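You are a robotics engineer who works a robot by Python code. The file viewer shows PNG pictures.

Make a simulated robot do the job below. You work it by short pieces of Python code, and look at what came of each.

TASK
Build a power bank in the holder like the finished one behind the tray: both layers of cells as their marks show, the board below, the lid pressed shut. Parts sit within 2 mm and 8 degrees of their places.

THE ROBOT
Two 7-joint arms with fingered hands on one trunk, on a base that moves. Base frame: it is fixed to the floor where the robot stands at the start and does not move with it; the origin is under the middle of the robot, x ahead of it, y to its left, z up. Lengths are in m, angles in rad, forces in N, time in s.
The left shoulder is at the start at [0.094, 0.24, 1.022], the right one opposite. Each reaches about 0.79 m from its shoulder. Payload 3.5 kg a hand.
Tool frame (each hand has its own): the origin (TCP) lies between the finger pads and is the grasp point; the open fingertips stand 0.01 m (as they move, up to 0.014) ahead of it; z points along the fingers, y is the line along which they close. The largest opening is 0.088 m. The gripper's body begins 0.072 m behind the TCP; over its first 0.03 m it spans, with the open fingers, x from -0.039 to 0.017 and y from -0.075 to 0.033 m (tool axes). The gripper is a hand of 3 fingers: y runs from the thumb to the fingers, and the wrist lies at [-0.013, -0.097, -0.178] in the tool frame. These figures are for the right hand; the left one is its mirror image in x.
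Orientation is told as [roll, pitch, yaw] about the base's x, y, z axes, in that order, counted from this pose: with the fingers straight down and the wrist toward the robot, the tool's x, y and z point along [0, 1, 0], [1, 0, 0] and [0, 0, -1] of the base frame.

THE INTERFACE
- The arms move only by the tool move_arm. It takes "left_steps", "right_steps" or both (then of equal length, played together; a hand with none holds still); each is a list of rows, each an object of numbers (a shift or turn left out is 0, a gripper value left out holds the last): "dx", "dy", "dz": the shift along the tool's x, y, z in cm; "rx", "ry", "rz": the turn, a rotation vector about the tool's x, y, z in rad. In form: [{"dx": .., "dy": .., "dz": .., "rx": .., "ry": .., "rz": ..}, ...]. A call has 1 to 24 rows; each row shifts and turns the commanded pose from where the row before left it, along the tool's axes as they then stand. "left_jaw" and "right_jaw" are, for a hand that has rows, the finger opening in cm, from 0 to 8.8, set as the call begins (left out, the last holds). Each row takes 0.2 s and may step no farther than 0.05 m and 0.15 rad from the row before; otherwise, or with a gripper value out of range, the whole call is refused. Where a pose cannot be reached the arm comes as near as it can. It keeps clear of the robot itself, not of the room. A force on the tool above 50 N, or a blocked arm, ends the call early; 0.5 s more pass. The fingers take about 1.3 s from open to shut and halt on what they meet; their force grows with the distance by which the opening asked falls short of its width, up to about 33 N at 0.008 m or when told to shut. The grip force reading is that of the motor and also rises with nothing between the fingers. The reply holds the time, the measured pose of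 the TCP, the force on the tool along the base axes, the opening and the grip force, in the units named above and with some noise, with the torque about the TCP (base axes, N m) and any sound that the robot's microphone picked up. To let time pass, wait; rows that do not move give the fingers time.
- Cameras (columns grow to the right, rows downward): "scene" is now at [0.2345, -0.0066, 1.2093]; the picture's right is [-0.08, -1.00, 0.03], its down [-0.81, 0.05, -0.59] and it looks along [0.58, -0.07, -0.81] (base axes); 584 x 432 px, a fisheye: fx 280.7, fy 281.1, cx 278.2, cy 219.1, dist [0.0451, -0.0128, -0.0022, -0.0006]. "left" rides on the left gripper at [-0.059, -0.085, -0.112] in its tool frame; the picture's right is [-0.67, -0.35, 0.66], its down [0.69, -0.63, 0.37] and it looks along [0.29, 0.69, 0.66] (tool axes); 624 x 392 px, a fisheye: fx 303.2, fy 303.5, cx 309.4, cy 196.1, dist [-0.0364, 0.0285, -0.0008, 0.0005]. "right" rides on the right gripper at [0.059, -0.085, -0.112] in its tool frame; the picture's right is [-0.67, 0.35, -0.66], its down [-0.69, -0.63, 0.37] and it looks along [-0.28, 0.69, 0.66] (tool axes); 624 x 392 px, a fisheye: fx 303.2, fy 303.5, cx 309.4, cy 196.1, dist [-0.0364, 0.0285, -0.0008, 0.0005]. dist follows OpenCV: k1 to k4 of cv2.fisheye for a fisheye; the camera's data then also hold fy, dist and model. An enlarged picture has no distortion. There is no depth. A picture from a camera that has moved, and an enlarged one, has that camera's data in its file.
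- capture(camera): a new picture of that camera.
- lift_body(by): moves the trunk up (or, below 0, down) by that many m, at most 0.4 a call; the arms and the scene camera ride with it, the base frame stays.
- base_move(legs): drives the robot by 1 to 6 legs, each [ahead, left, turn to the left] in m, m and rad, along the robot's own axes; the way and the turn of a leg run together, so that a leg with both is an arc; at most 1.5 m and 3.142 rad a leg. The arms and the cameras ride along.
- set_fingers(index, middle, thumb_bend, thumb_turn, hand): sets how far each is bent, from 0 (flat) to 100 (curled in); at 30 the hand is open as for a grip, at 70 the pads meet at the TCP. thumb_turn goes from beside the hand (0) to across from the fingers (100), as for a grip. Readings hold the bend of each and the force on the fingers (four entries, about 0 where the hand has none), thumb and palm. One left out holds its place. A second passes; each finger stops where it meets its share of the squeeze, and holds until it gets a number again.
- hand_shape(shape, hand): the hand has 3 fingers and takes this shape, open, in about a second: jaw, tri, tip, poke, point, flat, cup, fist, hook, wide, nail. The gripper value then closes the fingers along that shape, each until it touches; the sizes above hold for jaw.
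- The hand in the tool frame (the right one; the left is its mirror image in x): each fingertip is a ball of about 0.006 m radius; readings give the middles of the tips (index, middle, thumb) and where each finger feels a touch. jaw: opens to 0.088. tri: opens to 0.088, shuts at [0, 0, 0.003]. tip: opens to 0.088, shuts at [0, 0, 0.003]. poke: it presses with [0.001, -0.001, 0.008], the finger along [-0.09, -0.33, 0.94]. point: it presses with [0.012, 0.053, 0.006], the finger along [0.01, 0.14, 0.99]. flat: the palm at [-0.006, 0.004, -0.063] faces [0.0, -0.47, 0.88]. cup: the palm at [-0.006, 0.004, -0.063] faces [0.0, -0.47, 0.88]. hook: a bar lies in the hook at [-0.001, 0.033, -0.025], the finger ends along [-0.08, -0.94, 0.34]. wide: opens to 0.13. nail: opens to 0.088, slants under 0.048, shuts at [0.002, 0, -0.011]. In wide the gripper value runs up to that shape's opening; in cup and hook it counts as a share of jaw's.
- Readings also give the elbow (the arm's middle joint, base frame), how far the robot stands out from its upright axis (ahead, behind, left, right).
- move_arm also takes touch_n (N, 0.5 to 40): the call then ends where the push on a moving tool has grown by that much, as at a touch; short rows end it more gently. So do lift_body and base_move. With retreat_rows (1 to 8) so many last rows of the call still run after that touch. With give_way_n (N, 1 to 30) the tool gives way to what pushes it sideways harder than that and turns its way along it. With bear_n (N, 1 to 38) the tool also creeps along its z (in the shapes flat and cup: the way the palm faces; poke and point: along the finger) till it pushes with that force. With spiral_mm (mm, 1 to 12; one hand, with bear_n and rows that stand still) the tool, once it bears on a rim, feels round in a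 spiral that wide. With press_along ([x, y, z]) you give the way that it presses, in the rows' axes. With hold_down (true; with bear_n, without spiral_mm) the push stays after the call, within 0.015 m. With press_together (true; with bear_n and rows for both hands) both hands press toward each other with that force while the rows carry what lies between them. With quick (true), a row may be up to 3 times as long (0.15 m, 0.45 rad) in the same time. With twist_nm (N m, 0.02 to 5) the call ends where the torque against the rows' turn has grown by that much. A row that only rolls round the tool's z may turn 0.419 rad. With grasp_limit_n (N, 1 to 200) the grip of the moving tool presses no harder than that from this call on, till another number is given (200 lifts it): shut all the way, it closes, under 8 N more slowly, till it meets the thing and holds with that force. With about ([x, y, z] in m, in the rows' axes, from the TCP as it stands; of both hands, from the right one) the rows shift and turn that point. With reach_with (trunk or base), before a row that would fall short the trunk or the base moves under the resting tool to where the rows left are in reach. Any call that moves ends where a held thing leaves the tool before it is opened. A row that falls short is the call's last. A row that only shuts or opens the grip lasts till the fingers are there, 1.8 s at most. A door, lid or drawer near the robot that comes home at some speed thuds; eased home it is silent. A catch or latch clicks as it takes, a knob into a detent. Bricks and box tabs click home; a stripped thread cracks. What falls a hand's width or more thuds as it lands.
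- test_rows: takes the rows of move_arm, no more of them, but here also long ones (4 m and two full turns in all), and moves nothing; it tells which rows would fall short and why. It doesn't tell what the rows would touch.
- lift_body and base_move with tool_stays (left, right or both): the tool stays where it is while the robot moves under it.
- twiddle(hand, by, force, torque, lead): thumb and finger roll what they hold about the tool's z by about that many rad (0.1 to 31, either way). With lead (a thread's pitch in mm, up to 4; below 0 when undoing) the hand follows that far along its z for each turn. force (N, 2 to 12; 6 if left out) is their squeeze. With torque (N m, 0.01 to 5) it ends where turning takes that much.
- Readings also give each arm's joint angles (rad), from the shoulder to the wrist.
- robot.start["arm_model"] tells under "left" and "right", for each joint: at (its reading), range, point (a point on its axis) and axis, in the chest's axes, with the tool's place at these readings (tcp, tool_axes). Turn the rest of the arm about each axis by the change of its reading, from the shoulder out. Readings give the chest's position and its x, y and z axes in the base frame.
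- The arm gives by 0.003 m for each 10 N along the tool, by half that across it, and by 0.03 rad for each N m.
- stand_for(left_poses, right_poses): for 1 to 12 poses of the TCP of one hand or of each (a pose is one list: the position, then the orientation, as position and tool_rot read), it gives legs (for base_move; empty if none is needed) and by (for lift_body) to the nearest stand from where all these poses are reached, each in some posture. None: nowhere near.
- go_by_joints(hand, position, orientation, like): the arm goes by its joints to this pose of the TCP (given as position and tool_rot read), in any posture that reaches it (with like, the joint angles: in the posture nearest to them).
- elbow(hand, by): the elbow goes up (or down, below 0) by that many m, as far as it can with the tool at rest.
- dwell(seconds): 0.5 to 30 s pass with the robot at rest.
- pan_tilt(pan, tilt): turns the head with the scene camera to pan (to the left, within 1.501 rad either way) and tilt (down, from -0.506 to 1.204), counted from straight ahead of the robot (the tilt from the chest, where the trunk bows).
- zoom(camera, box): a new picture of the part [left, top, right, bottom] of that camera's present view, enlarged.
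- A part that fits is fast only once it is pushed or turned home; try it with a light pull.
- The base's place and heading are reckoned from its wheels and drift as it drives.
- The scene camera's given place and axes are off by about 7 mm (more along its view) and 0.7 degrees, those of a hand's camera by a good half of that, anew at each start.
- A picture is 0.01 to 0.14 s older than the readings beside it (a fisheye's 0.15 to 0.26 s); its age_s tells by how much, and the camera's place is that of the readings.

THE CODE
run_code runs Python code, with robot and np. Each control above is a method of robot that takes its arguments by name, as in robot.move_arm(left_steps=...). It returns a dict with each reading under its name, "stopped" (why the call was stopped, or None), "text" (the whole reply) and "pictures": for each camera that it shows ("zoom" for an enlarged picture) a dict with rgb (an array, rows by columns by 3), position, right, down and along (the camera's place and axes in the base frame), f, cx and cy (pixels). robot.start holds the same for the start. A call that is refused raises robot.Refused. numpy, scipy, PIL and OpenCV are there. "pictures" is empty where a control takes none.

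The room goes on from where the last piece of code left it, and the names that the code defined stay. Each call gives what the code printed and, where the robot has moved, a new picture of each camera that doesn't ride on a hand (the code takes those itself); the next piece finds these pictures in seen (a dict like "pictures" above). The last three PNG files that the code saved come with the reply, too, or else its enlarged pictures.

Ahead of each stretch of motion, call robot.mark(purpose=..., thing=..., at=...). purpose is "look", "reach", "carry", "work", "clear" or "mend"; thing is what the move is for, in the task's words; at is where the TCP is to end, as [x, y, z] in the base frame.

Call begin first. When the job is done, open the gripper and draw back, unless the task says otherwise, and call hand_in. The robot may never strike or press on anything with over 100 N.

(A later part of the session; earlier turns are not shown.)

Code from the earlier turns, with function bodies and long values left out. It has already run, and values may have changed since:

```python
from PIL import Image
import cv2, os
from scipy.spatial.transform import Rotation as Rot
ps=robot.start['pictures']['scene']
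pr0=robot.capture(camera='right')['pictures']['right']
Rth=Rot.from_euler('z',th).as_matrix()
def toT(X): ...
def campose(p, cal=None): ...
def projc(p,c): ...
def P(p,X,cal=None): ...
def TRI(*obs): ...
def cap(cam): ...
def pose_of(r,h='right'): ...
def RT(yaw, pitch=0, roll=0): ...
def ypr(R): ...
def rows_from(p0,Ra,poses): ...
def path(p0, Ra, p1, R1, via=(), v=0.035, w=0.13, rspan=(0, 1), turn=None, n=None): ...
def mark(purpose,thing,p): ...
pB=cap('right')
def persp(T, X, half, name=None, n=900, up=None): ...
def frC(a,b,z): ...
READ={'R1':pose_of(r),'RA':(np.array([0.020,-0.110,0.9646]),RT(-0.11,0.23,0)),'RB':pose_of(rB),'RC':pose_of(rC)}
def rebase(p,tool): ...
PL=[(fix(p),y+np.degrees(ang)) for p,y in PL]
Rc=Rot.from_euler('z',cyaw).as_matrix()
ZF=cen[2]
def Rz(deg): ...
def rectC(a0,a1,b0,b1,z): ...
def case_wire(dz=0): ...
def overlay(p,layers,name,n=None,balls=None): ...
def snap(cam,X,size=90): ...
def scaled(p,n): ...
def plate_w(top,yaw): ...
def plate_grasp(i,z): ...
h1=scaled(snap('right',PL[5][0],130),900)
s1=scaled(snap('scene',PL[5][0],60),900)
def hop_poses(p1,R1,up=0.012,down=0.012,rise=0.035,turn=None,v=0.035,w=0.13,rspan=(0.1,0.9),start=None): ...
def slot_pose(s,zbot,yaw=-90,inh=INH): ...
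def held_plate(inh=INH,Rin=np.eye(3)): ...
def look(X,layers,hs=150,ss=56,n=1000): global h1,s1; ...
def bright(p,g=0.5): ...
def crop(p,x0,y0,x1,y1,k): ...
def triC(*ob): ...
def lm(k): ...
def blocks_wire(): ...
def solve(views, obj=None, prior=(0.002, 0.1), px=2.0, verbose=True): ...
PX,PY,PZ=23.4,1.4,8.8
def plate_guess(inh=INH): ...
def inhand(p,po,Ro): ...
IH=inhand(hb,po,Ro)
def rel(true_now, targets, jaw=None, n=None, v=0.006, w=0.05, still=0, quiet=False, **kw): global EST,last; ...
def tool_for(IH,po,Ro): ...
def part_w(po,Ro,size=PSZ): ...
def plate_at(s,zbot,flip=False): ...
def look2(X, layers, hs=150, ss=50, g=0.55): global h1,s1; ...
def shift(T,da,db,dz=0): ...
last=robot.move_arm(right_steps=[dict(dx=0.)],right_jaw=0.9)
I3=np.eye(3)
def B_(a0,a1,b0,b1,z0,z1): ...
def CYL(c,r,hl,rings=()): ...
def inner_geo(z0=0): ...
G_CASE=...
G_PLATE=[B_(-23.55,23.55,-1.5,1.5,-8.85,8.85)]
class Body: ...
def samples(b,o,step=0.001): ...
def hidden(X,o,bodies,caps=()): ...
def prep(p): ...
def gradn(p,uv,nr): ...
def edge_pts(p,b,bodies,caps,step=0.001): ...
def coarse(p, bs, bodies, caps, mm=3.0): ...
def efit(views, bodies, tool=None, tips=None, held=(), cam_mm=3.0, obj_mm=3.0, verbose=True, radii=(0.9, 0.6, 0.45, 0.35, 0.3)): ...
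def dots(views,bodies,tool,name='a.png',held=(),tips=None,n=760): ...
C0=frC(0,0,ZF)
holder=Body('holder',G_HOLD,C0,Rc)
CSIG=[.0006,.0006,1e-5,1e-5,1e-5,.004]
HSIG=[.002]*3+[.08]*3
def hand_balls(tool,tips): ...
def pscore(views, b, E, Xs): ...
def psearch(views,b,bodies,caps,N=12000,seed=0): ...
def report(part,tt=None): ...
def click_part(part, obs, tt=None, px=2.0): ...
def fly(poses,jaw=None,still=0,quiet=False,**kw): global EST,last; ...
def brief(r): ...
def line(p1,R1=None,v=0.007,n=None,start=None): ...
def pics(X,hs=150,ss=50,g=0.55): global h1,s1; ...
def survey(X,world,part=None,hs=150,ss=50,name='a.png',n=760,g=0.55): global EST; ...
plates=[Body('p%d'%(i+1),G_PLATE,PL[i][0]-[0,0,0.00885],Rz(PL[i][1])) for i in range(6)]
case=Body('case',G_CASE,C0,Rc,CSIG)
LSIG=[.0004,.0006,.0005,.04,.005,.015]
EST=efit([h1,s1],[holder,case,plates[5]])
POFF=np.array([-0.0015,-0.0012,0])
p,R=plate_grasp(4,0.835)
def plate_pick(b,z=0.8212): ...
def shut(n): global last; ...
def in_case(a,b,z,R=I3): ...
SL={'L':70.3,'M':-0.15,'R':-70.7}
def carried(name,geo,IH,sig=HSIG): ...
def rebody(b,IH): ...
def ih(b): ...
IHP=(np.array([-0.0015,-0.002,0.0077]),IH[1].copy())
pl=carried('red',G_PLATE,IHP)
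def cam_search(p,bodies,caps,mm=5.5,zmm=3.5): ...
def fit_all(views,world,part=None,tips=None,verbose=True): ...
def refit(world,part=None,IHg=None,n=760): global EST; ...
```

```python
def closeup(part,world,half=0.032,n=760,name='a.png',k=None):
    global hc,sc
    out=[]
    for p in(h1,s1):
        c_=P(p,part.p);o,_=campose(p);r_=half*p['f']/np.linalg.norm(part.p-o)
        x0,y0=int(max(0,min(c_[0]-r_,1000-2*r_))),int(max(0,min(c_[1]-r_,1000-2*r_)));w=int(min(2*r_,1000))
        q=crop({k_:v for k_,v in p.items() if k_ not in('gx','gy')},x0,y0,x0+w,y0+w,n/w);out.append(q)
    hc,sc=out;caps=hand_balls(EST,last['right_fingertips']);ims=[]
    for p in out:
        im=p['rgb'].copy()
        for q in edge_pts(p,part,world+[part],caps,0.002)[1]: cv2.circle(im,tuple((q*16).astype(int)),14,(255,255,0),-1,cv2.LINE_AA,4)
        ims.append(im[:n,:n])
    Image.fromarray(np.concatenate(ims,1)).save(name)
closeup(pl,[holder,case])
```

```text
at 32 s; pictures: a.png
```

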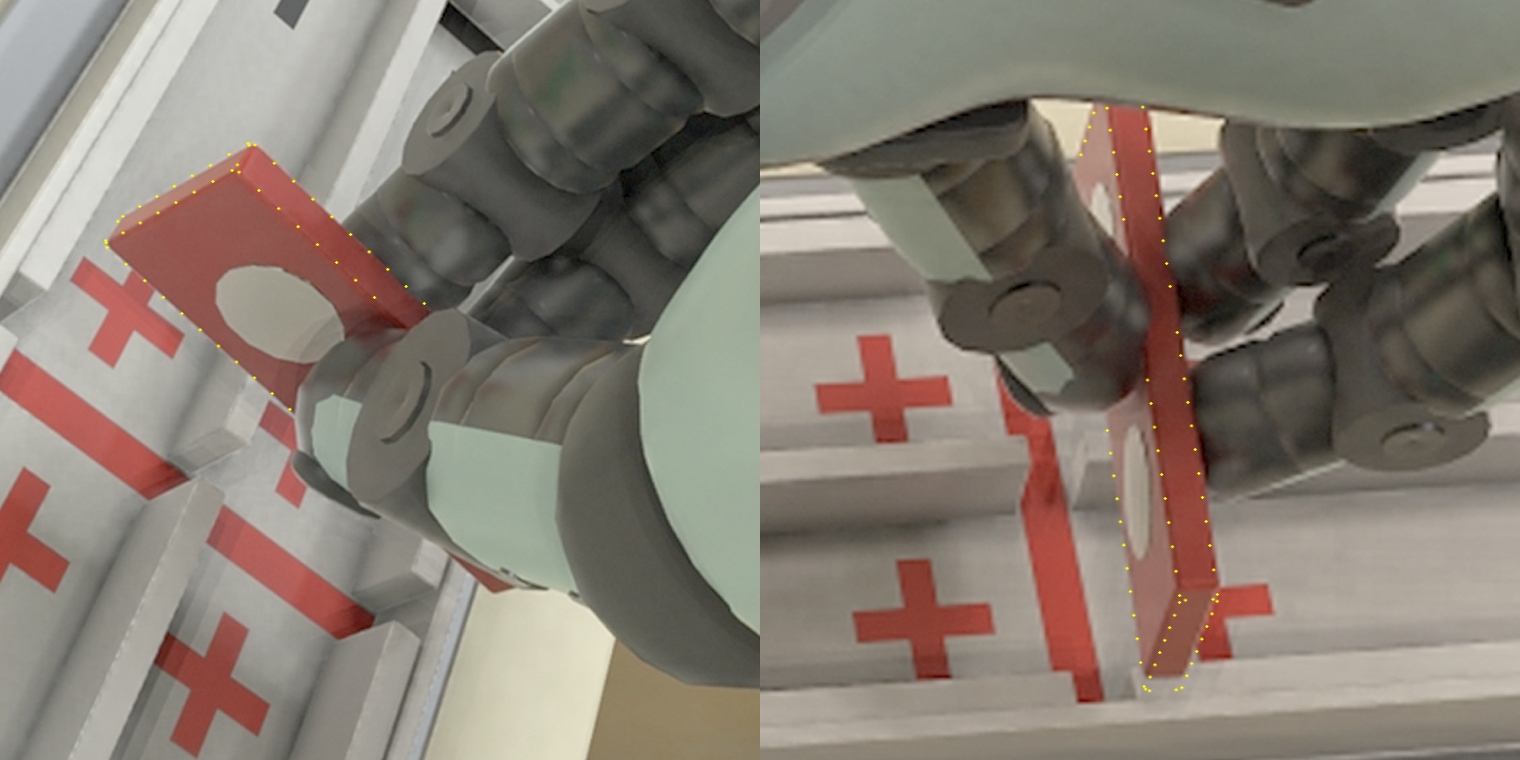

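```python
PX=23.5
click_part(pl,[(hc,[((PX,PY,PZ),(240,169)),((PX,-PY,PZ),(254,144)),((PX,PY,-PZ),(109,243)),((-PX,PY,-PZ),(496,593)),(((PX,-PY,PZ),(-PX,-PY,PZ)),(420,299))]),
 (sc,[((-PX,PY,PZ),(416,587)),((-PX,-PY,PZ),(459,586)),((-PX,PY,-PZ),(386,678)),((-PX,-PY,-PZ),(426,675)),(((PX,PY,PZ),(-PX,PY,PZ)),(348,104)),(((PX,-PY,PZ),(-PX,-PY,PZ)),(385,106))])],EST)
IH=ih(pl)
tg=tool_for(IH,*in_case(-0.1,SL['M'],8.85+9.3+1.2))
fly(line(*shift(tg,0,0,2),n=2)+line(*tg,n=1,start=shift(tg,0,0,2)),still=1)
rebody(pl,IH);pl.sig=[1e-4]*3+[1e-3]*3
V=pics(frC(0,0,0.826),170,60);gh=pl.copy();gh.use=False;gh.sig=None
EST=fit_all(V,[holder,case,plates[5],gh]);rebody(pl,IH);report(pl);closeup(pl,[holder,case])
```

```text
px [4.1 4.6 2.7 9.5 4.4 4.7 4.1 2.7 7.8 4.1 7.2]
   red [ -3.2   -4.22 838.34] rpy [-0.57 -2.79 -1.81] in hand [-0.38 -0.87  5.14]
t 33.2 read [ -6.6  21.  838.3] [-89.4  -4.4  -0.7] est [ -9.5  18.2 837. ] F [0.5 0.5 0.6] w 0.0005 g 9.8 ff [5.9, 3.3, 0.1, 0.0, 8.9, 0.0] 
   > right_touch: [[0.005, 0.0019, 0.003], [-0.009, 0.0026, 0.0024], [0.0001, -0.0008, 0.0033]]
estimate and reading differ 0.004231382107087044
coarse [-2.4 -1.9 -1.8]
tool off [-0.1 -0.   0.1 -0.8 -4.8 -0.3] true [ -9.1  19.1 836.5] [-89.42  -4.4   -0.47]
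   [('right', 'case', 1281, 1360, 0.06), ('scene', 'holder', 64, 65, 0.09), ('scene', 'case', 1455, 1579, 0.15)]
   case [ -0.39  -0.28 812.45] rpy [ 0.   -0.    0.05] sd [0.09 0.11 0.01] [0.   0.   0.05]
   red [ -0.     0.49 831.34] rpy [-0.2   0.13  0.06]
at 33 s; pictures: scene, a.png
```

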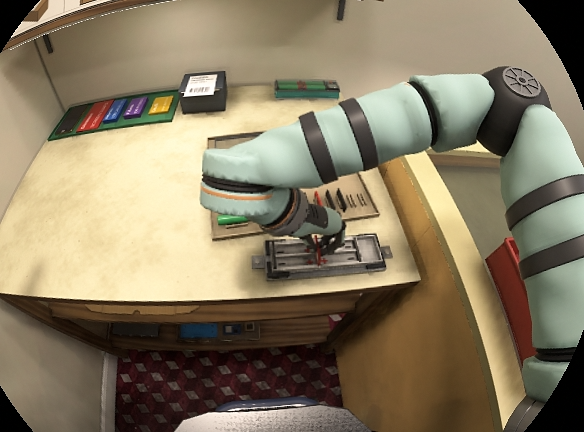

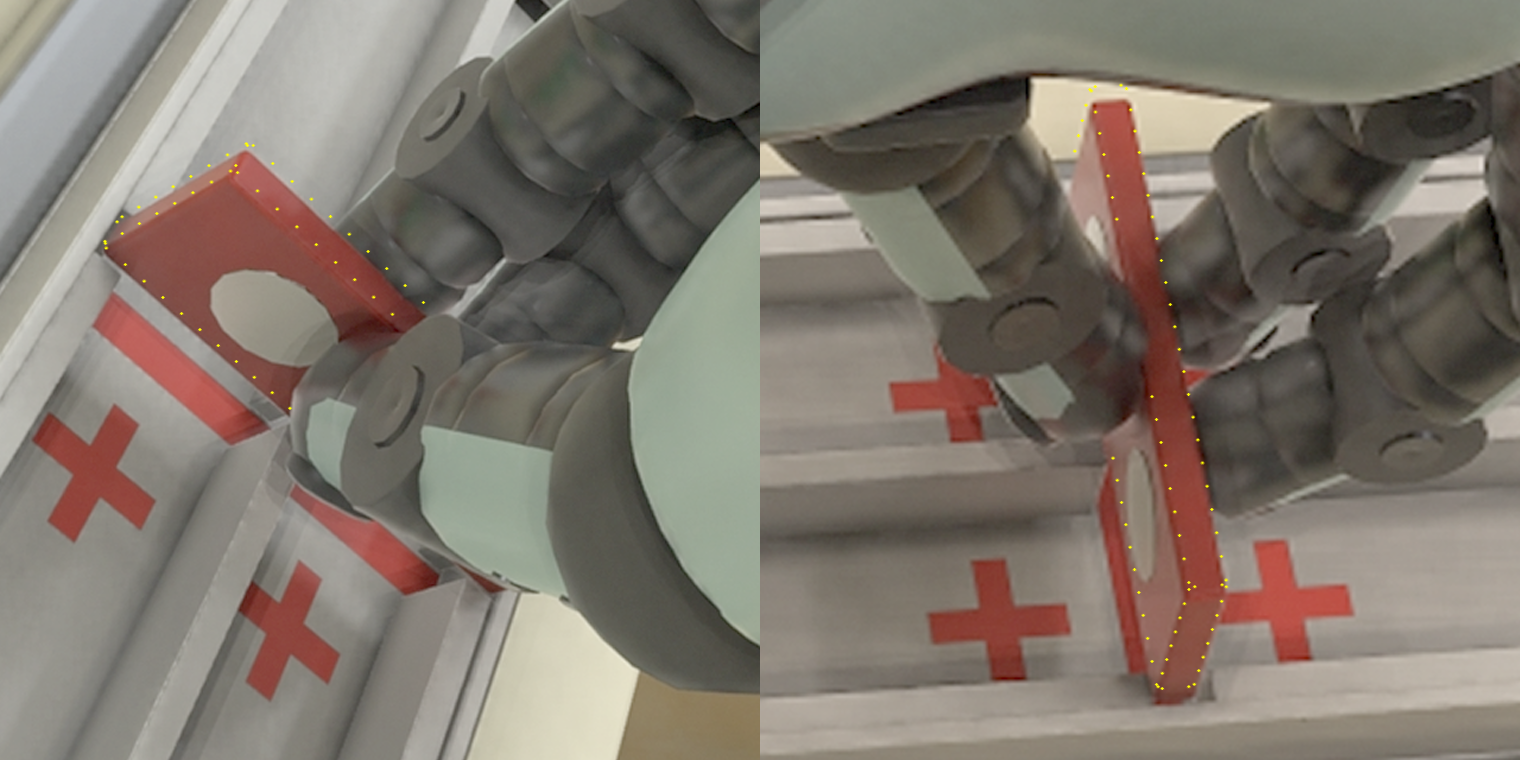

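```python
last=robot.dwell(seconds=0.5);brief(last)
V=pics(frC(0,0,0.826),170,60);print(h1['age_s'],s1['age_s'])
rebase(h1,EST);pl.sig=[.001]*3+[.03]*3;rebody(pl,IH)
EST=fit_all(V,[holder,case,plates[5]],pl);closeup(pl,[holder,case])
```

```text
t 33.7 read [ -6.5  21.1 838.3] [-89.4  -4.4  -0.7] est [ -9.1  19.1 836.5] F [-0.3 -0.5 -0.4] w 0.0005 g 10.1 ff [5.8, 3.4, 0.1, 0.0, 9.0, 0.0] 
   > right_mean force: [0.37, -0.2, 0.43]
   > right_touch: [[0.0052, 0.002, 0.0031], [-0.0088, 0.0021, 0.0033], [0.0001, -0.0008, 0.002]]
0.172 0.221
coarse [-0.1  0.2 -0.4]
tool off [ 0.  -0.1  0.  -1.1 -1.7  0.4] true [ -9.1  19.2 836.2] [-89.4   -4.47  -0.37]
   [('right', 'case', 1258, 1334, 0.06), ('scene', 'holder', 61, 64, 0.09), ('scene', 'case', 1451, 1591, 0.15)]
   case [ -0.41  -0.23 812.45] rpy [ 0.   -0.    0.04] sd [0.09 0.11 0.01] [0.   0.   0.05]
   scores [2.22, 2.22, 2.22] 2.22
   red [ -0.54   0.64 830.17] rpy [-0.66  1.29 -0.54] in hand [-0.88 -0.96  5.93]
at 34 s; pictures: scene, a.png
```

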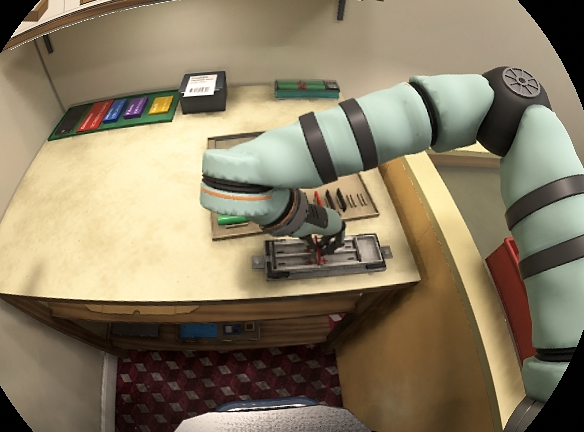

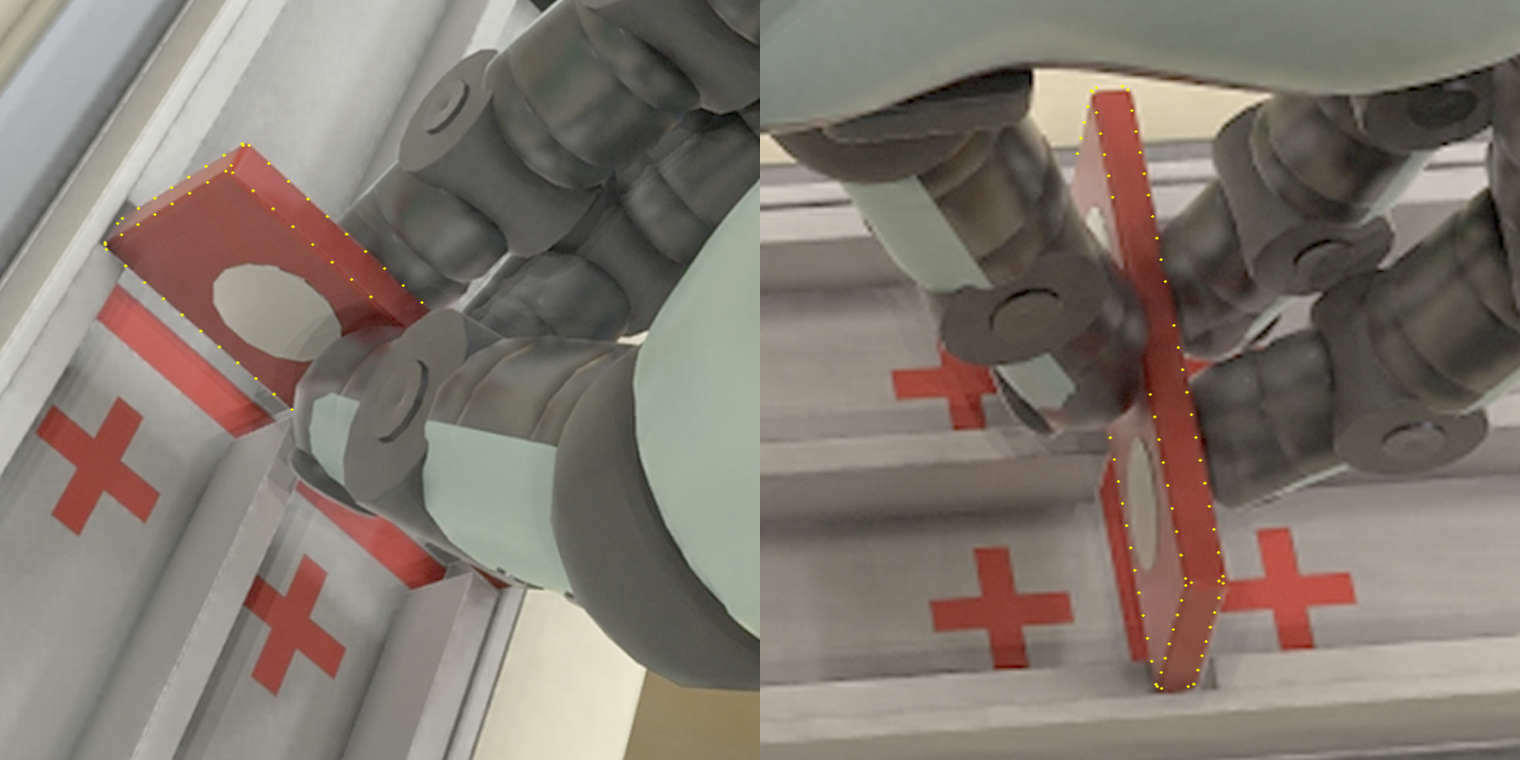

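```python
IH=ih(pl)
t1=tool_for(IH,*in_case(-0.1,SL['M'],8.85+9.3));t2=tool_for(IH,*in_case(-0.1,SL['M'],8.85+3.8))
fly(line(*t1,n=2)+line(*t2,v=0.003,start=t1),touch_n=2.5)
if not last['stopped']:
    mark('clear','red contact plate',shift(EST,0,0,15)[0])
    last=robot.move_arm(right_steps=[dict(dx=0.)],right_jaw=0.9);brief(last)
    plates[4].p,plates[4].R=in_case(-0.1,SL['M'],8.85);plates[4].sig=LSIG
    survey(frC(0,0,0.822),[holder,case,plates[5],plates[4]],hs=170,ss=60,n=600)
```

```text
t 35.1 read [ -6.8  18.9 830.9] [-88.5  -3.4   0.5] est [ -9.2  18.2 831.1] F [-0.7  0.   1.1] w 0.0005 g 10.5 ff [5.7, 3.4, 0.0, 0.0, 9.9, 0.1] 
   > right_touch: [[0.0052, 0.0017, 0.0033], [-0.0088, 0.0023, 0.0027], [0.0002, -0.0014, 0.0027]]
t 36.3 read [ -6.8  18.8 831. ] [-88.5  -3.4   0.6] est [ -9.2  18.2 831.1] F [ 0.7 -0.5  1.3] w 0.0092 g 0.0 ff [0.1, 0.0, 0.0, 0.1, 1.0, 0.1] 
   > right_mean force: [0.08, -0.05, 0.85]
   > right_touch: [-, -, [-0.0006, -0.0122, 0.0093]]
coarse [ 0.4  0.  -0.6]
tool off [ 0.7  0.1 -0.   5.1  0.3  3.6] true [ -8.1  18.3 830.5] [-88.72  -3.52   0.92]
   [('right', 'case', 1141, 1198, 0.05), ('right', 'p5', 81, 87, 0.06), ('scene', 'holder', 50, 52, 0.09), ('scene', 'case', 1381, 1505, 0.16), ('scene', 'p5', 142, 155, 0.18)]
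   case [  0.06  -0.17 812.45] rpy [ 0.   -0.   -0.04] sd [0.1  0.12 0.01] [0.   0.   0.05]
   p5 [  0.18  -0.16 821.32] rpy [ 0.08  0.07 -0.25] sd [0.13 0.13 0.15] [0.31 0.25 0.16]
at 36 s; pictures: scene, a.png
```

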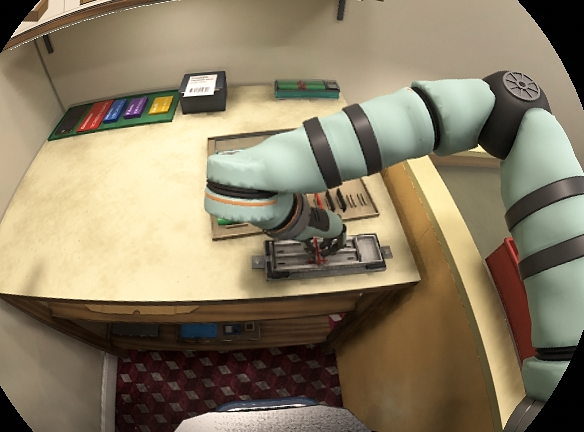

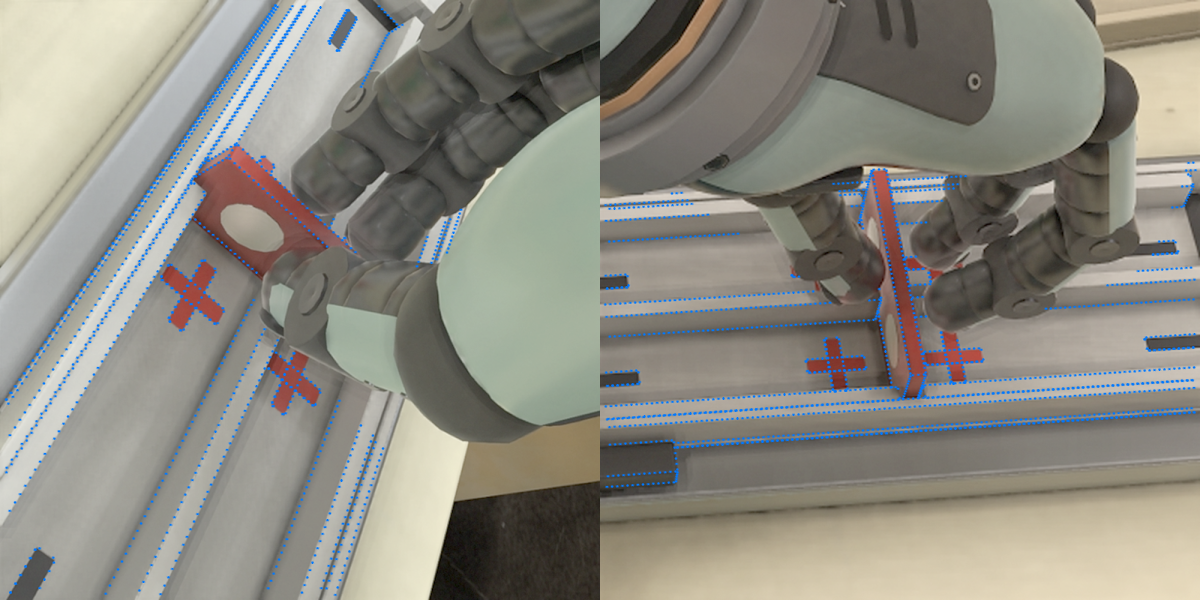

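```python
plates[4].sig=None
def plate_hover(i,name):
    p,R=plate_grasp(i,0.835)
    mark('reach',name,plate_grasp(i,0.8212)[0])
    fly(hop_poses(p,R,up=0.014,down=0.01,rise=0.02,start=EST),still=2,jaw=0.9)
    plates[i].sig=[.0007,.0007,1e-5,.02,1e-5,.015]
def pics(X,hs=150,ss=50,g=0.55):
    global h1,s1
    h1=bright(scaled(snap('right',X,hs),1000),g);s1=bright(scaled(snap('scene',X,ss),1000),g)
    rd=pose_of(last);mid=(rd[0]+BIAS+EST[0])/2
    rebase(h1,(mid,EST[1]) if np.linalg.norm(rd[0]+BIAS-EST[0])<0.008 else rd)
    return [h1,s1]
def survey(X,world,part=None,hs=150,ss=50,name='a.png',n=600,g=0.55,IHg=None):
    global EST,BIAS
    V=pics(X,hs,ss,g);EST=h1['tool']
    if part is not None: rebody(part,IHg)
    EST=fit_all(V,world,part);BIAS=0.5*BIAS+0.5*(EST[0]-pose_of(last)[0]);print('   true-read',((EST[0]-pose_of(last)[0])*1e3).round(1))
    dots(V,world+([part] if part else []),EST,name,held=[part] if part else [],n=n)
    if part is not None: closeup(part,world,name='b.png',half=getattr(part,'half',0.032))
BIAS=np.array([-0.0019,-0.0009,-0.0005])
plate_hover(3,'black contact plate')
survey(PL[3][0],plates[:4])
print('elbow',toT(last['right_elbow']))
S2f=cap('scene')
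print('cab',TRI((rebase(dict(pB),READ['RB']),345,102),(S2f,394,131)))
```

```text
t 38.8 read [110.7 -48.6 835.2] [-83.1  -0.3  -0.1] est [109.1 -50.7 835. ] F [-0.3  0.2 -1.1] w 0.0097 g 0.2 ff [0.0, 0.1, 0.1, 0.0, 0.1, 0.1] 
   > right_mean force: [0.12, -0.2, -0.22]
coarse [ 1.2  0.9 -1.1]
tool off [-0.2 -0.2 -0.4 -1.8 -2.8 -3.1] true [109.9 -49.4 833.4] [-83.31  -0.12   0.15]
   [('right', 'p2', 63, 64, 0.06), ('right', 'p3', 176, 201, 0.07), ('right', 'p4', 102, 109, 0.06), ('scene', 'p1', 114, 119, 0.16), ('scene', 'p2', 188, 201, 0.14), ('scene', 'p3', 173, 201, 0.11), ('scene', 'p4', 125, 141, 0.19)]
   p4 [116.03 -70.49 811.84] rpy [ 0.91 -0.11  6.39] sd [0.1  0.06 0.01] [0.33 0.   0.21]
   true-read [-0.8 -0.8 -1.8]
elbow [-0.049  -0.1864  1.1218]
cab (array([ 0.2539, -0.1973,  0.8723]), [0.48, 0.48])
at 39 s; pictures: scene, a.png
```

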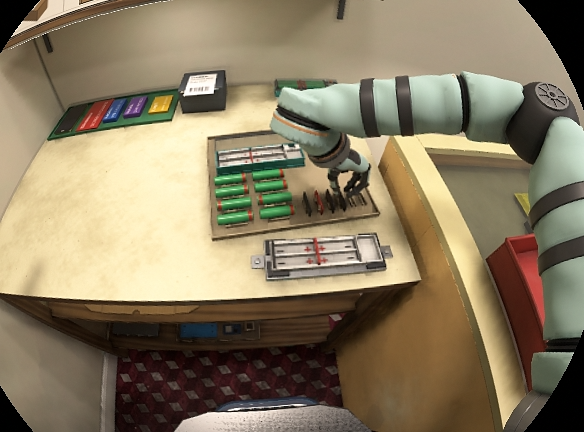

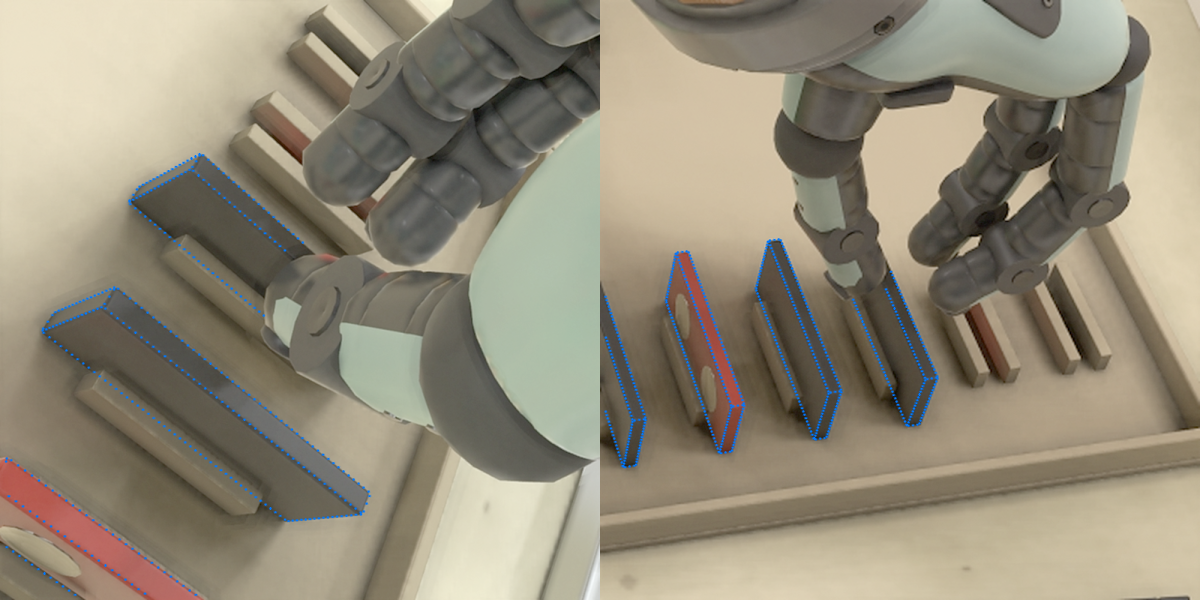

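```python
print([np.degrees(Rot.from_matrix(M@np.diag([1,-1,-1.])).as_euler('xyz')).round(1) for M in(IHP[1],IH[1])])
IHP=(np.array([-0.001,-0.0013,0.0068]),Rot.from_matrix([IHP[1],IH[1]]).mean().as_matrix())
plate_pick(plates[3],0.8215)
tg=tool_for(IHP,*in_case(-0.1,SL['R'],8.85+9.3+5,Rz(180)))
yaw1=ypr(tg[1])[0];turn=yaw1-360-ypr(EST[1])[0];print(turn)
mark('carry','black contact plate',shift(tg,0,0,-10)[0])
ps_=hop_poses(*tg,up=0.014,down=0.008,rise=0.02,turn=turn,w=0.14,rspan=(0.02,0.98),start=EST);print(len(ps_))
print(robot.test_rows(right_steps=rows_from(*EST,ps_[1::2]))['text'])
fly(ps_,still=3);print('elbow',toT(last['right_elbow']),last['right_joint angles'])
pl=carried('black',G_PLATE,IHP)
survey(frC(0,-0.07,0.826),[holder,case,plates[5],plates[4]],pl,hs=170,ss=60,IHg=IHP)
```

```text
[array([ 5.1, -2. , -2.7]), array([ 3.8, -0.9,  0.2])]
t 40.0 read [110.8 -50.7 822.3] [-82.6  -0.3  -0.7] est [109.2 -50.7 821.5] F [-0.2  0.8  0. ] w 0.0097 g 0.1 ff [0.0, 0.0, 0.0, 0.0, 0.0, 0.0] 
t 41.5 read [110.4 -50.7 822.1] [-82.8  -0.3  -0.5] est [109.2 -50.7 821.5] F [ 1.2 -2.4 -0.1] w 0.0002 g 10.7 ff [10.9, 1.8, 0.0, 0.0, 10.3, 0.0] 
   > right_mean force: [0.77, -0.44, 0.32]
   > right_touch: [[0.0042, 0.0007, 0.0035], [-0.0095, 0.0, 0.0029], [0.0003, -0.0038, 0.0012]]
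   tips [[0.0044, 0.0029, 0.0032], [-0.0087, 0.0037, 0.0018], [-0.0001, -0.008, 0.0028]]
-187.6641558055316
29
every row is in reach
right fingertips at the last pose, as now bent (base frame): [[0.668, 0.22, 0.85], [0.679, 0.228, 0.85], [0.678, 0.213, 0.849]]
t 46.2 read [ 16.1 -50.  866. ] [144.8  -3.3   1.5] est [ 14.9 -50.  865.4] F [ 0.5 -0.3 -0.5] w 0.0002 g 9.8 ff [7.5, 2.6, 0.0, 0.0, 10.2, 0.0] STOP stopped in row 22 (right hand): the arm was blocked (forearm on something outside); the co
   > right_touch: [[0.0038, -0.0014, 0.003], [-0.0097, 0.002, 0.0032], [-0.0008, -0.0038, 0.003]]
   > the right forearm leant on something, up to 15 N
   > stops so far: 1
elbow [-0.093  -0.2964  0.9962] [1.405, 1.023, -0.878, 1.632, -1.777, 2.215, 0.843]
coarse [-0.6  1.2 -0.3]
tool off [-0.1 -0.  -0.1  3.1 -1.5  0.3] true [ 14.2 -49.3 864.7] [144.96  -2.96   1.8 ]
   [('right', 'holder', 327, 367, 0.07), ('right', 'case', 928, 1022, 0.08), ('scene', 'holder', 237, 254, 0.1), ('scene', 'case', 1438, 1492, 0.12)]
   case [  0.21  -0.04 812.45] rpy [ 0.   -0.   -0.01] sd [0.08 0.03 0.01] [0.   0.   0.04]
   scores [2.03, 2.03, 2.03] 2.22
   black [ 26.54 -68.47 855.03] rpy [  -0.79   -0.58 -116.78] in hand [-2.81 -3.48  9.45]
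   true-read [-1.9  0.7 -1.3]
at 46 s; pictures: scene, a.png, b.png
```

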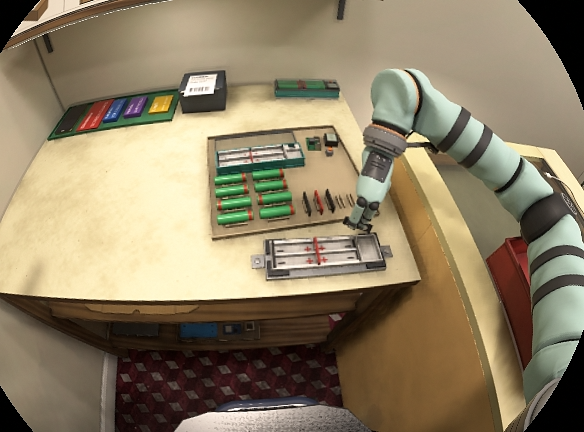

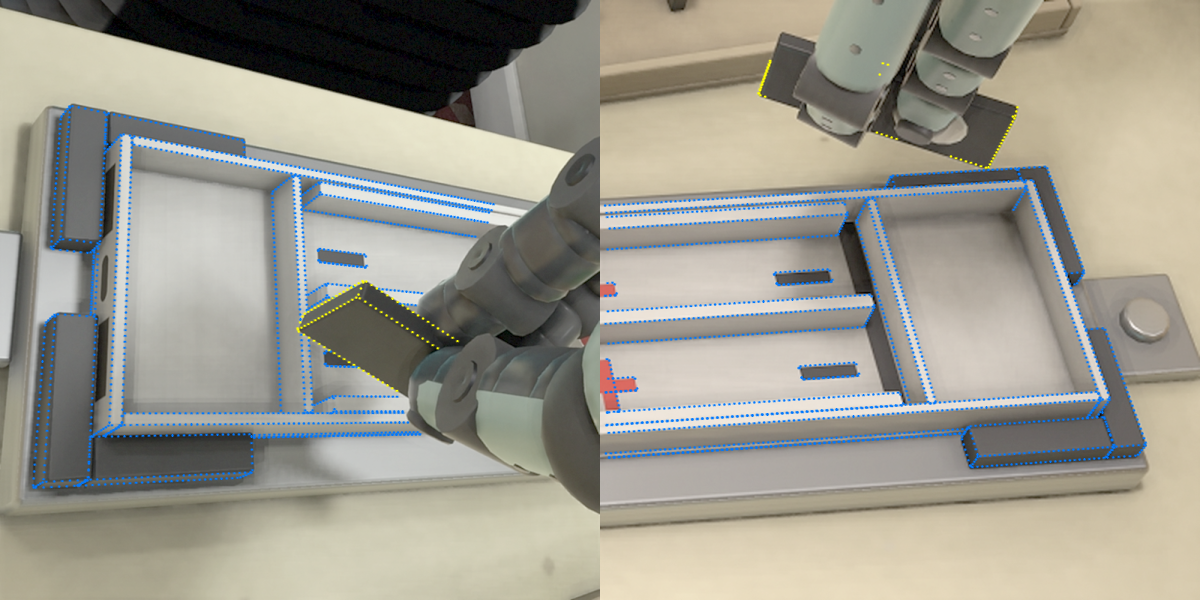

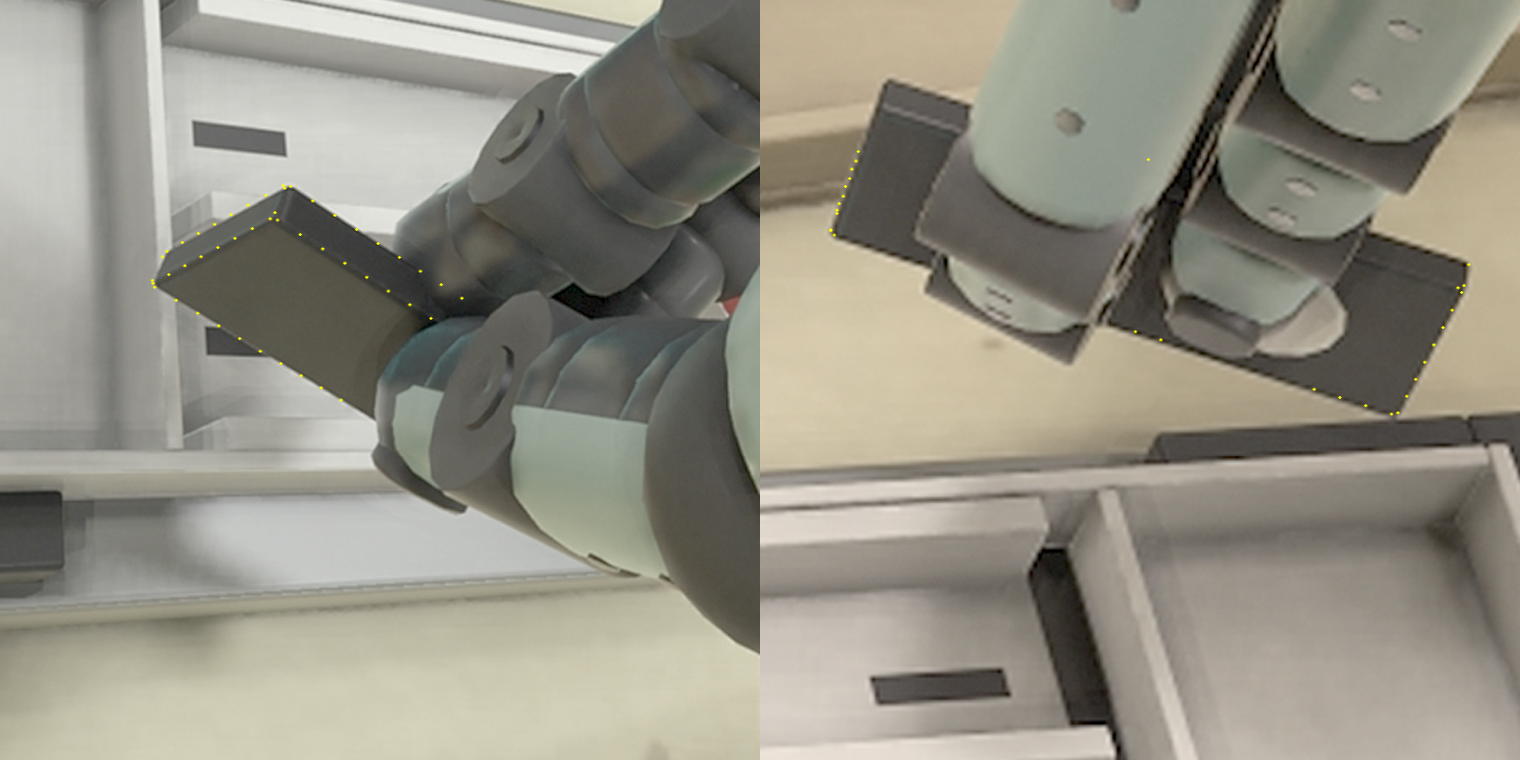

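```python
IH=ih(pl)
mark('mend','black contact plate',EST[0])
b4=pose_of(last)
last=robot.elbow(hand='right',by=0.18);brief(last);print('elbow',toT(last['right_elbow']),last['right_joint angles'])
af=pose_of(last);EST=(EST[0]+af[0]-b4[0],EST[1])
sN=cap('scene')
def rim(p,name):
    q=persp([p],[-0.15,-0.3,0.92],0.22,n=600,up=[1,0,0]);return q['rgb']
S0=dict(S2f)
Image.fromarray(np.concatenate([rim(sN,0),rim(dict(seen['scene'],cam='scene'),0)],1)).save('a.png')
print('bin corner',[TRI((ps_0,*a_),(pr_0,*b_)) for ps_0,pr_0,a_,b_ in[(dict(ps,cam='scene'),pr0,(310,70),(309,113)),(dict(ps,cam='scene'),pr0,(330,160),(301,277))]])
```

```text
t 48.0 read [ 17.  -50.  866.1] [145.2  -3.2   1.3] est [ 14.2 -49.3 864.7] F [ 0.2  0.2 -0.4] w 0.0002 g 10.5 ff [8.0, 2.7, 0.0, 0.1, 10.6, 0.0] 
   > right_touch: [[0.0043, -0.0009, 0.0026], [-0.0098, 0.0009, 0.0024], [0.0002, -0.0038, 0.003]]
   > the right forearm leant on something, up to 13 N
   > stops so far: 1
elbow [-0.0925 -0.2507  1.171 ] [2.265, 1.052, -2.178, 1.635, -0.82, 1.573, 0.614]
bin corner [(array([-0.5351,  0.0949,  1.2751]), [39.99, 39.99]), (array([-0.3325, -0.2107,  0.9563]), [15.55, 15.55])]
at 48 s; pictures: scene, a.png
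```

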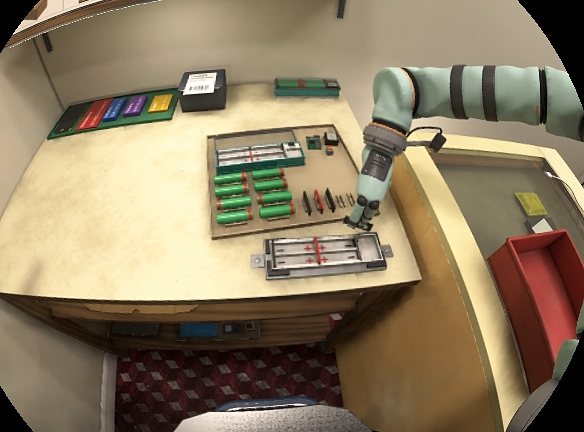

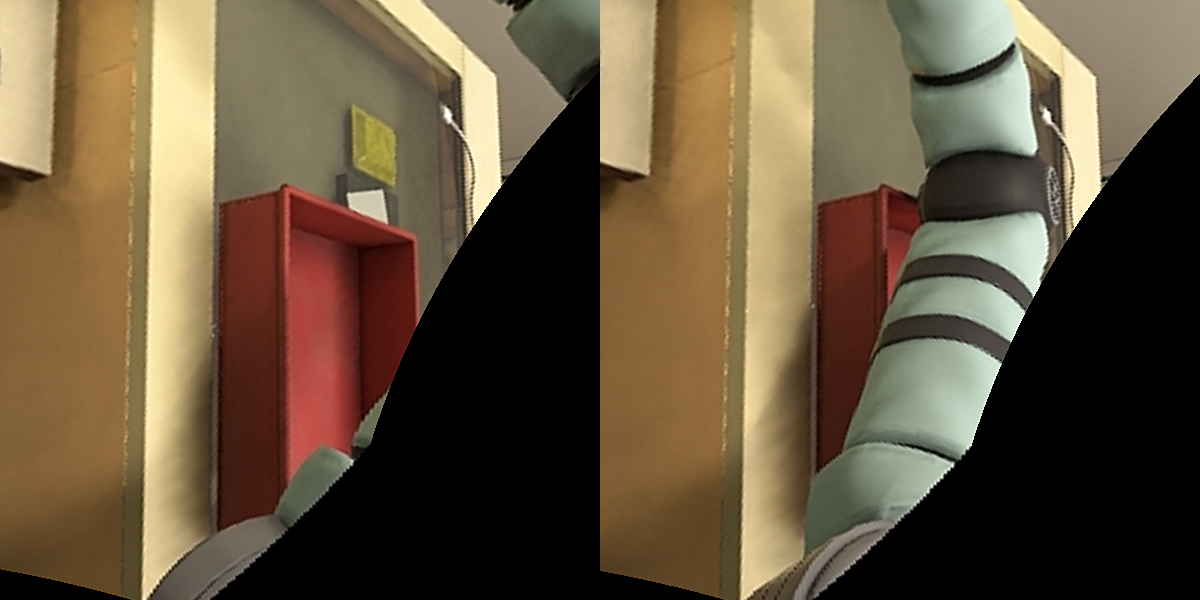

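```python
def elb(): return toT(last['right_elbow'])
def fly_watch(poses,chunk=4,zmin=1.09,still=3,**kw):
    global last
    for i in range(0,len(poses),chunk):
        end=i+chunk>=len(poses)
        fly(poses[i:i+chunk],still=still if end else 0,quiet=not end,**kw);print('   elbow',elb().round(3))
        if last['stopped']: return
        if elb()[2]<zmin and not end:
            last=robot.elbow(hand='right',by=1.17-elb()[2]);print('   raised',elb().round(3))
tg=tool_for(IH,*in_case(-0.1,SL['R'],8.85+9.3+4,Rz(180)))
mark('carry','black contact plate',shift(tg,0,0,-10)[0])
b_=shift(tg,0,0,8)
ps_=path(EST[0],EST[1],b_[0],b_[1],via=[[b_[0][0],b_[0][1],EST[0][2]]],w=0.14)+line(*tg,n=2,start=b_);print(len(ps_),ypr(tg[1]))
fly_watch(ps_,chunk=5)
survey(frC(0,-0.07,0.826),[holder,case,plates[5],plates[4]],pl,hs=170,ss=60,IHg=IH)
```

```text
11 [81.7645 -2.2737  1.1098]
   elbow [-0.144 -0.317  1.172]
   elbow [-0.176 -0.346  1.165]
t 51.8 read [ -9.4 -50.2 845.4] [82.1 -3.2  0.9] est [-10.5 -48.2 844.2] F [-0.3 -0.1  0.3] w 0.0002 g 10.0 ff [7.4, 2.7, 0.1, 0.1, 10.0, 0.1] 
   > right_mean force: [0.05, 0.54, -0.48]
   > right_touch: [[0.0044, -0.0004, 0.0029], [-0.0097, 0.0015, 0.0035], [0.0, -0.0025, 0.0031]]
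   > stops so far: 1
   elbow [-0.176 -0.345  1.164]
coarse [0.7 0.1 0.1]
tool off [ 0.2 -0.1 -0.6 11.6 -2.1 -0.1] true [ -9.9 -49.2 843.7] [81.76 -2.95  1.08]
   [('right', 'holder', 271, 277, 0.06), ('right', 'case', 1029, 1141, 0.07), ('right', 'p5', 13, 23, 0.32), ('scene', 'holder', 197, 214, 0.12), ('scene', 'case', 1138, 1211, 0.15)]
   case [  0.23  -0.18 812.45] rpy [ 0.   -0.   -0.06] sd [0.08 0.03 0.01] [0.   0.   0.05]
   scores [1.89, 1.89, 1.89] 1.94
   black [  0.68 -71.61 833.96] rpy [  1.49  -0.65 178.24] in hand [-2.77 -3.47  9.55]
   true-read [-0.5  1.  -1.7]
at 52 s; pictures: scene, a.png, b.png
```

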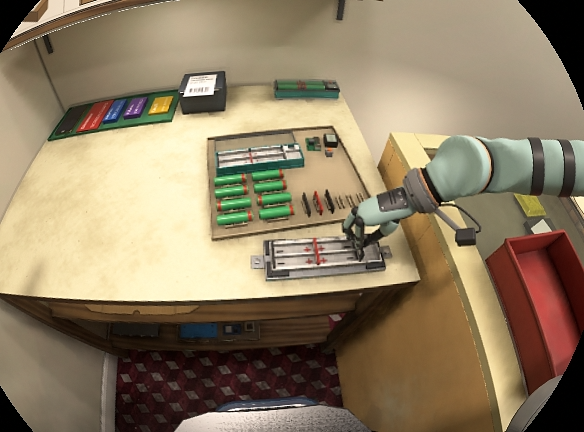

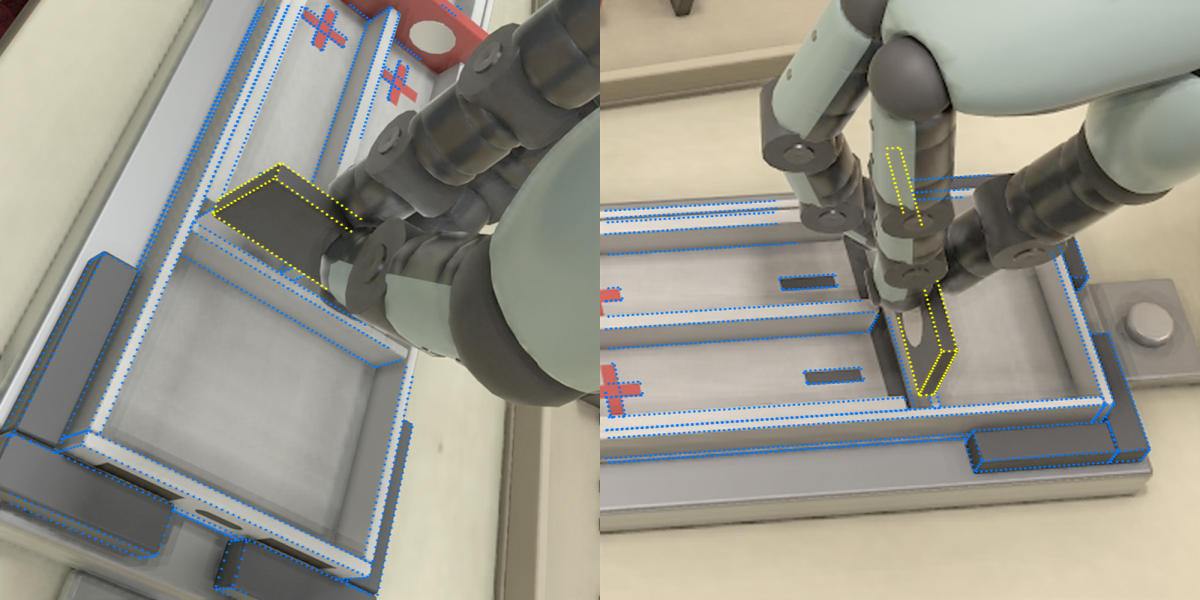

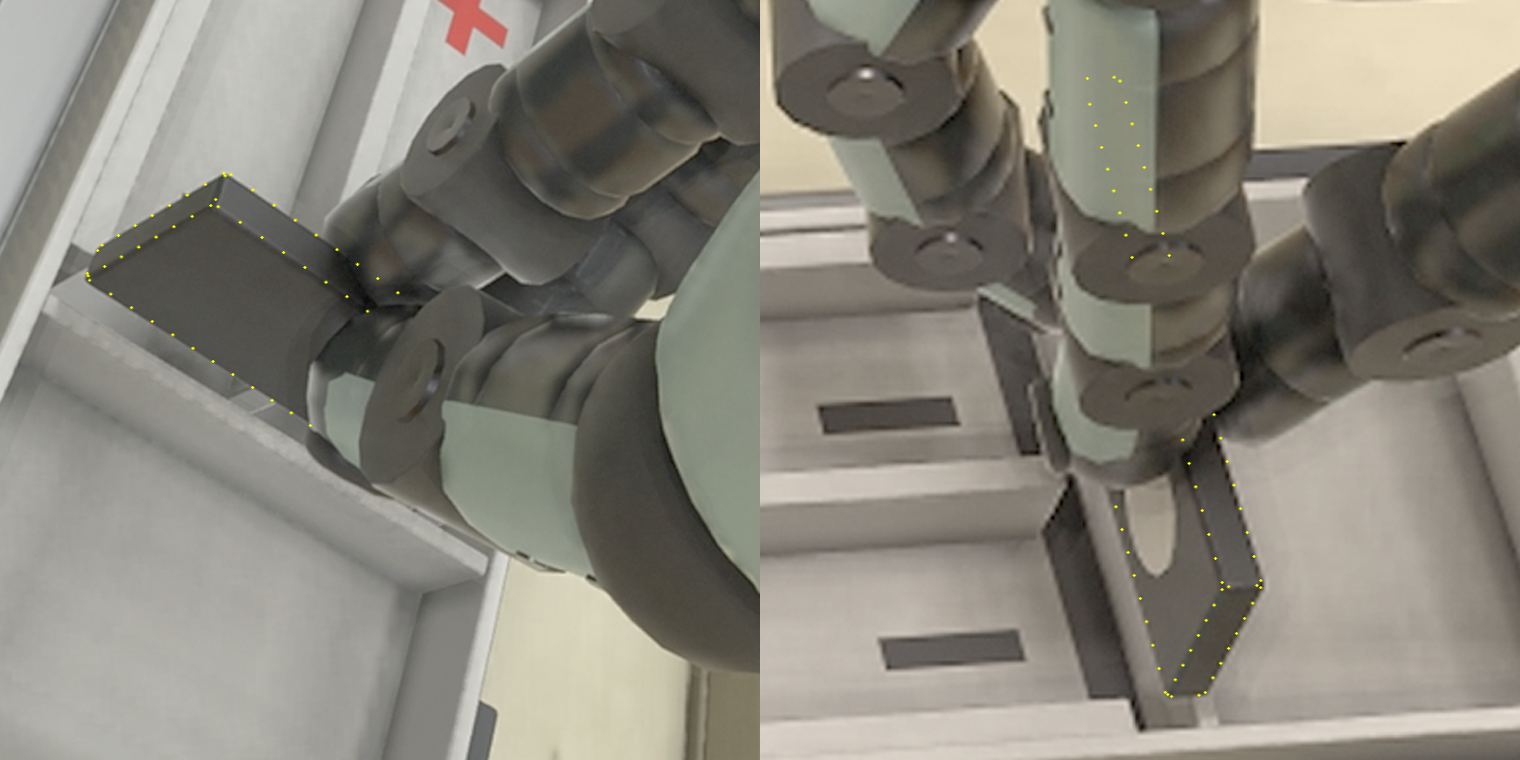

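```python
IH=ih(pl)
tg=tool_for(IH,*in_case(-0.1,SL['R'],8.85+9.3+1.2,Rz(180)))
fly(line(*tg,n=2),still=3)
pl.sig=[.0008]*3+[.02]*3
survey(frC(0,-0.07,0.826),[holder,case,plates[5],plates[4]],pl,hs=170,ss=60,IHg=IH,name='c.png',n=300)
```

```text
t 52.9 read [ -7.9 -49.6 843.5] [83.5 -4.4  0.9] est [-10.7 -48.8 841.6] F [ 1.   0.3 -0.4] w 0.0002 g 10.0 ff [7.4, 2.8, 0.0, 0.1, 10.0, 0.0] 
   > right_mean force: [-0.01, 0.02, -0.08]
   > right_touch: [[0.0042, 0.0001, 0.0029], [-0.0098, 0.001, 0.0027], [-0.0001, -0.0026, 0.0034]]
   > stops so far: 1
coarse [-0.2  0.4 -0.1]
tool off [ 0.2 -0.  -0.2  4.3  1.3 -0.3] true [ -9.8 -48.5 841.6] [83.46 -4.74  0.74]
   [('right', 'holder', 250, 259, 0.12), ('right', 'case', 1054, 1150, 0.08), ('right', 'p5', 18, 25, 0.2), ('scene', 'holder', 190, 218, 0.18), ('scene', 'case', 1144, 1208, 0.15)]
   case [  0.33  -0.24 812.45] rpy [ 0.   -0.    0.01] sd [0.09 0.04 0.01] [0.   0.   0.05]
   scores [1.99, 1.99, 1.99] 1.95
   black [  0.82 -70.83 832.02] rpy [ -0.06  -0.01 179.83] in hand [-2.68 -3.66  9.25]
   true-read [-1.9  1.1 -1.9]
at 53 s; pictures: scene, c.png, b.png
```

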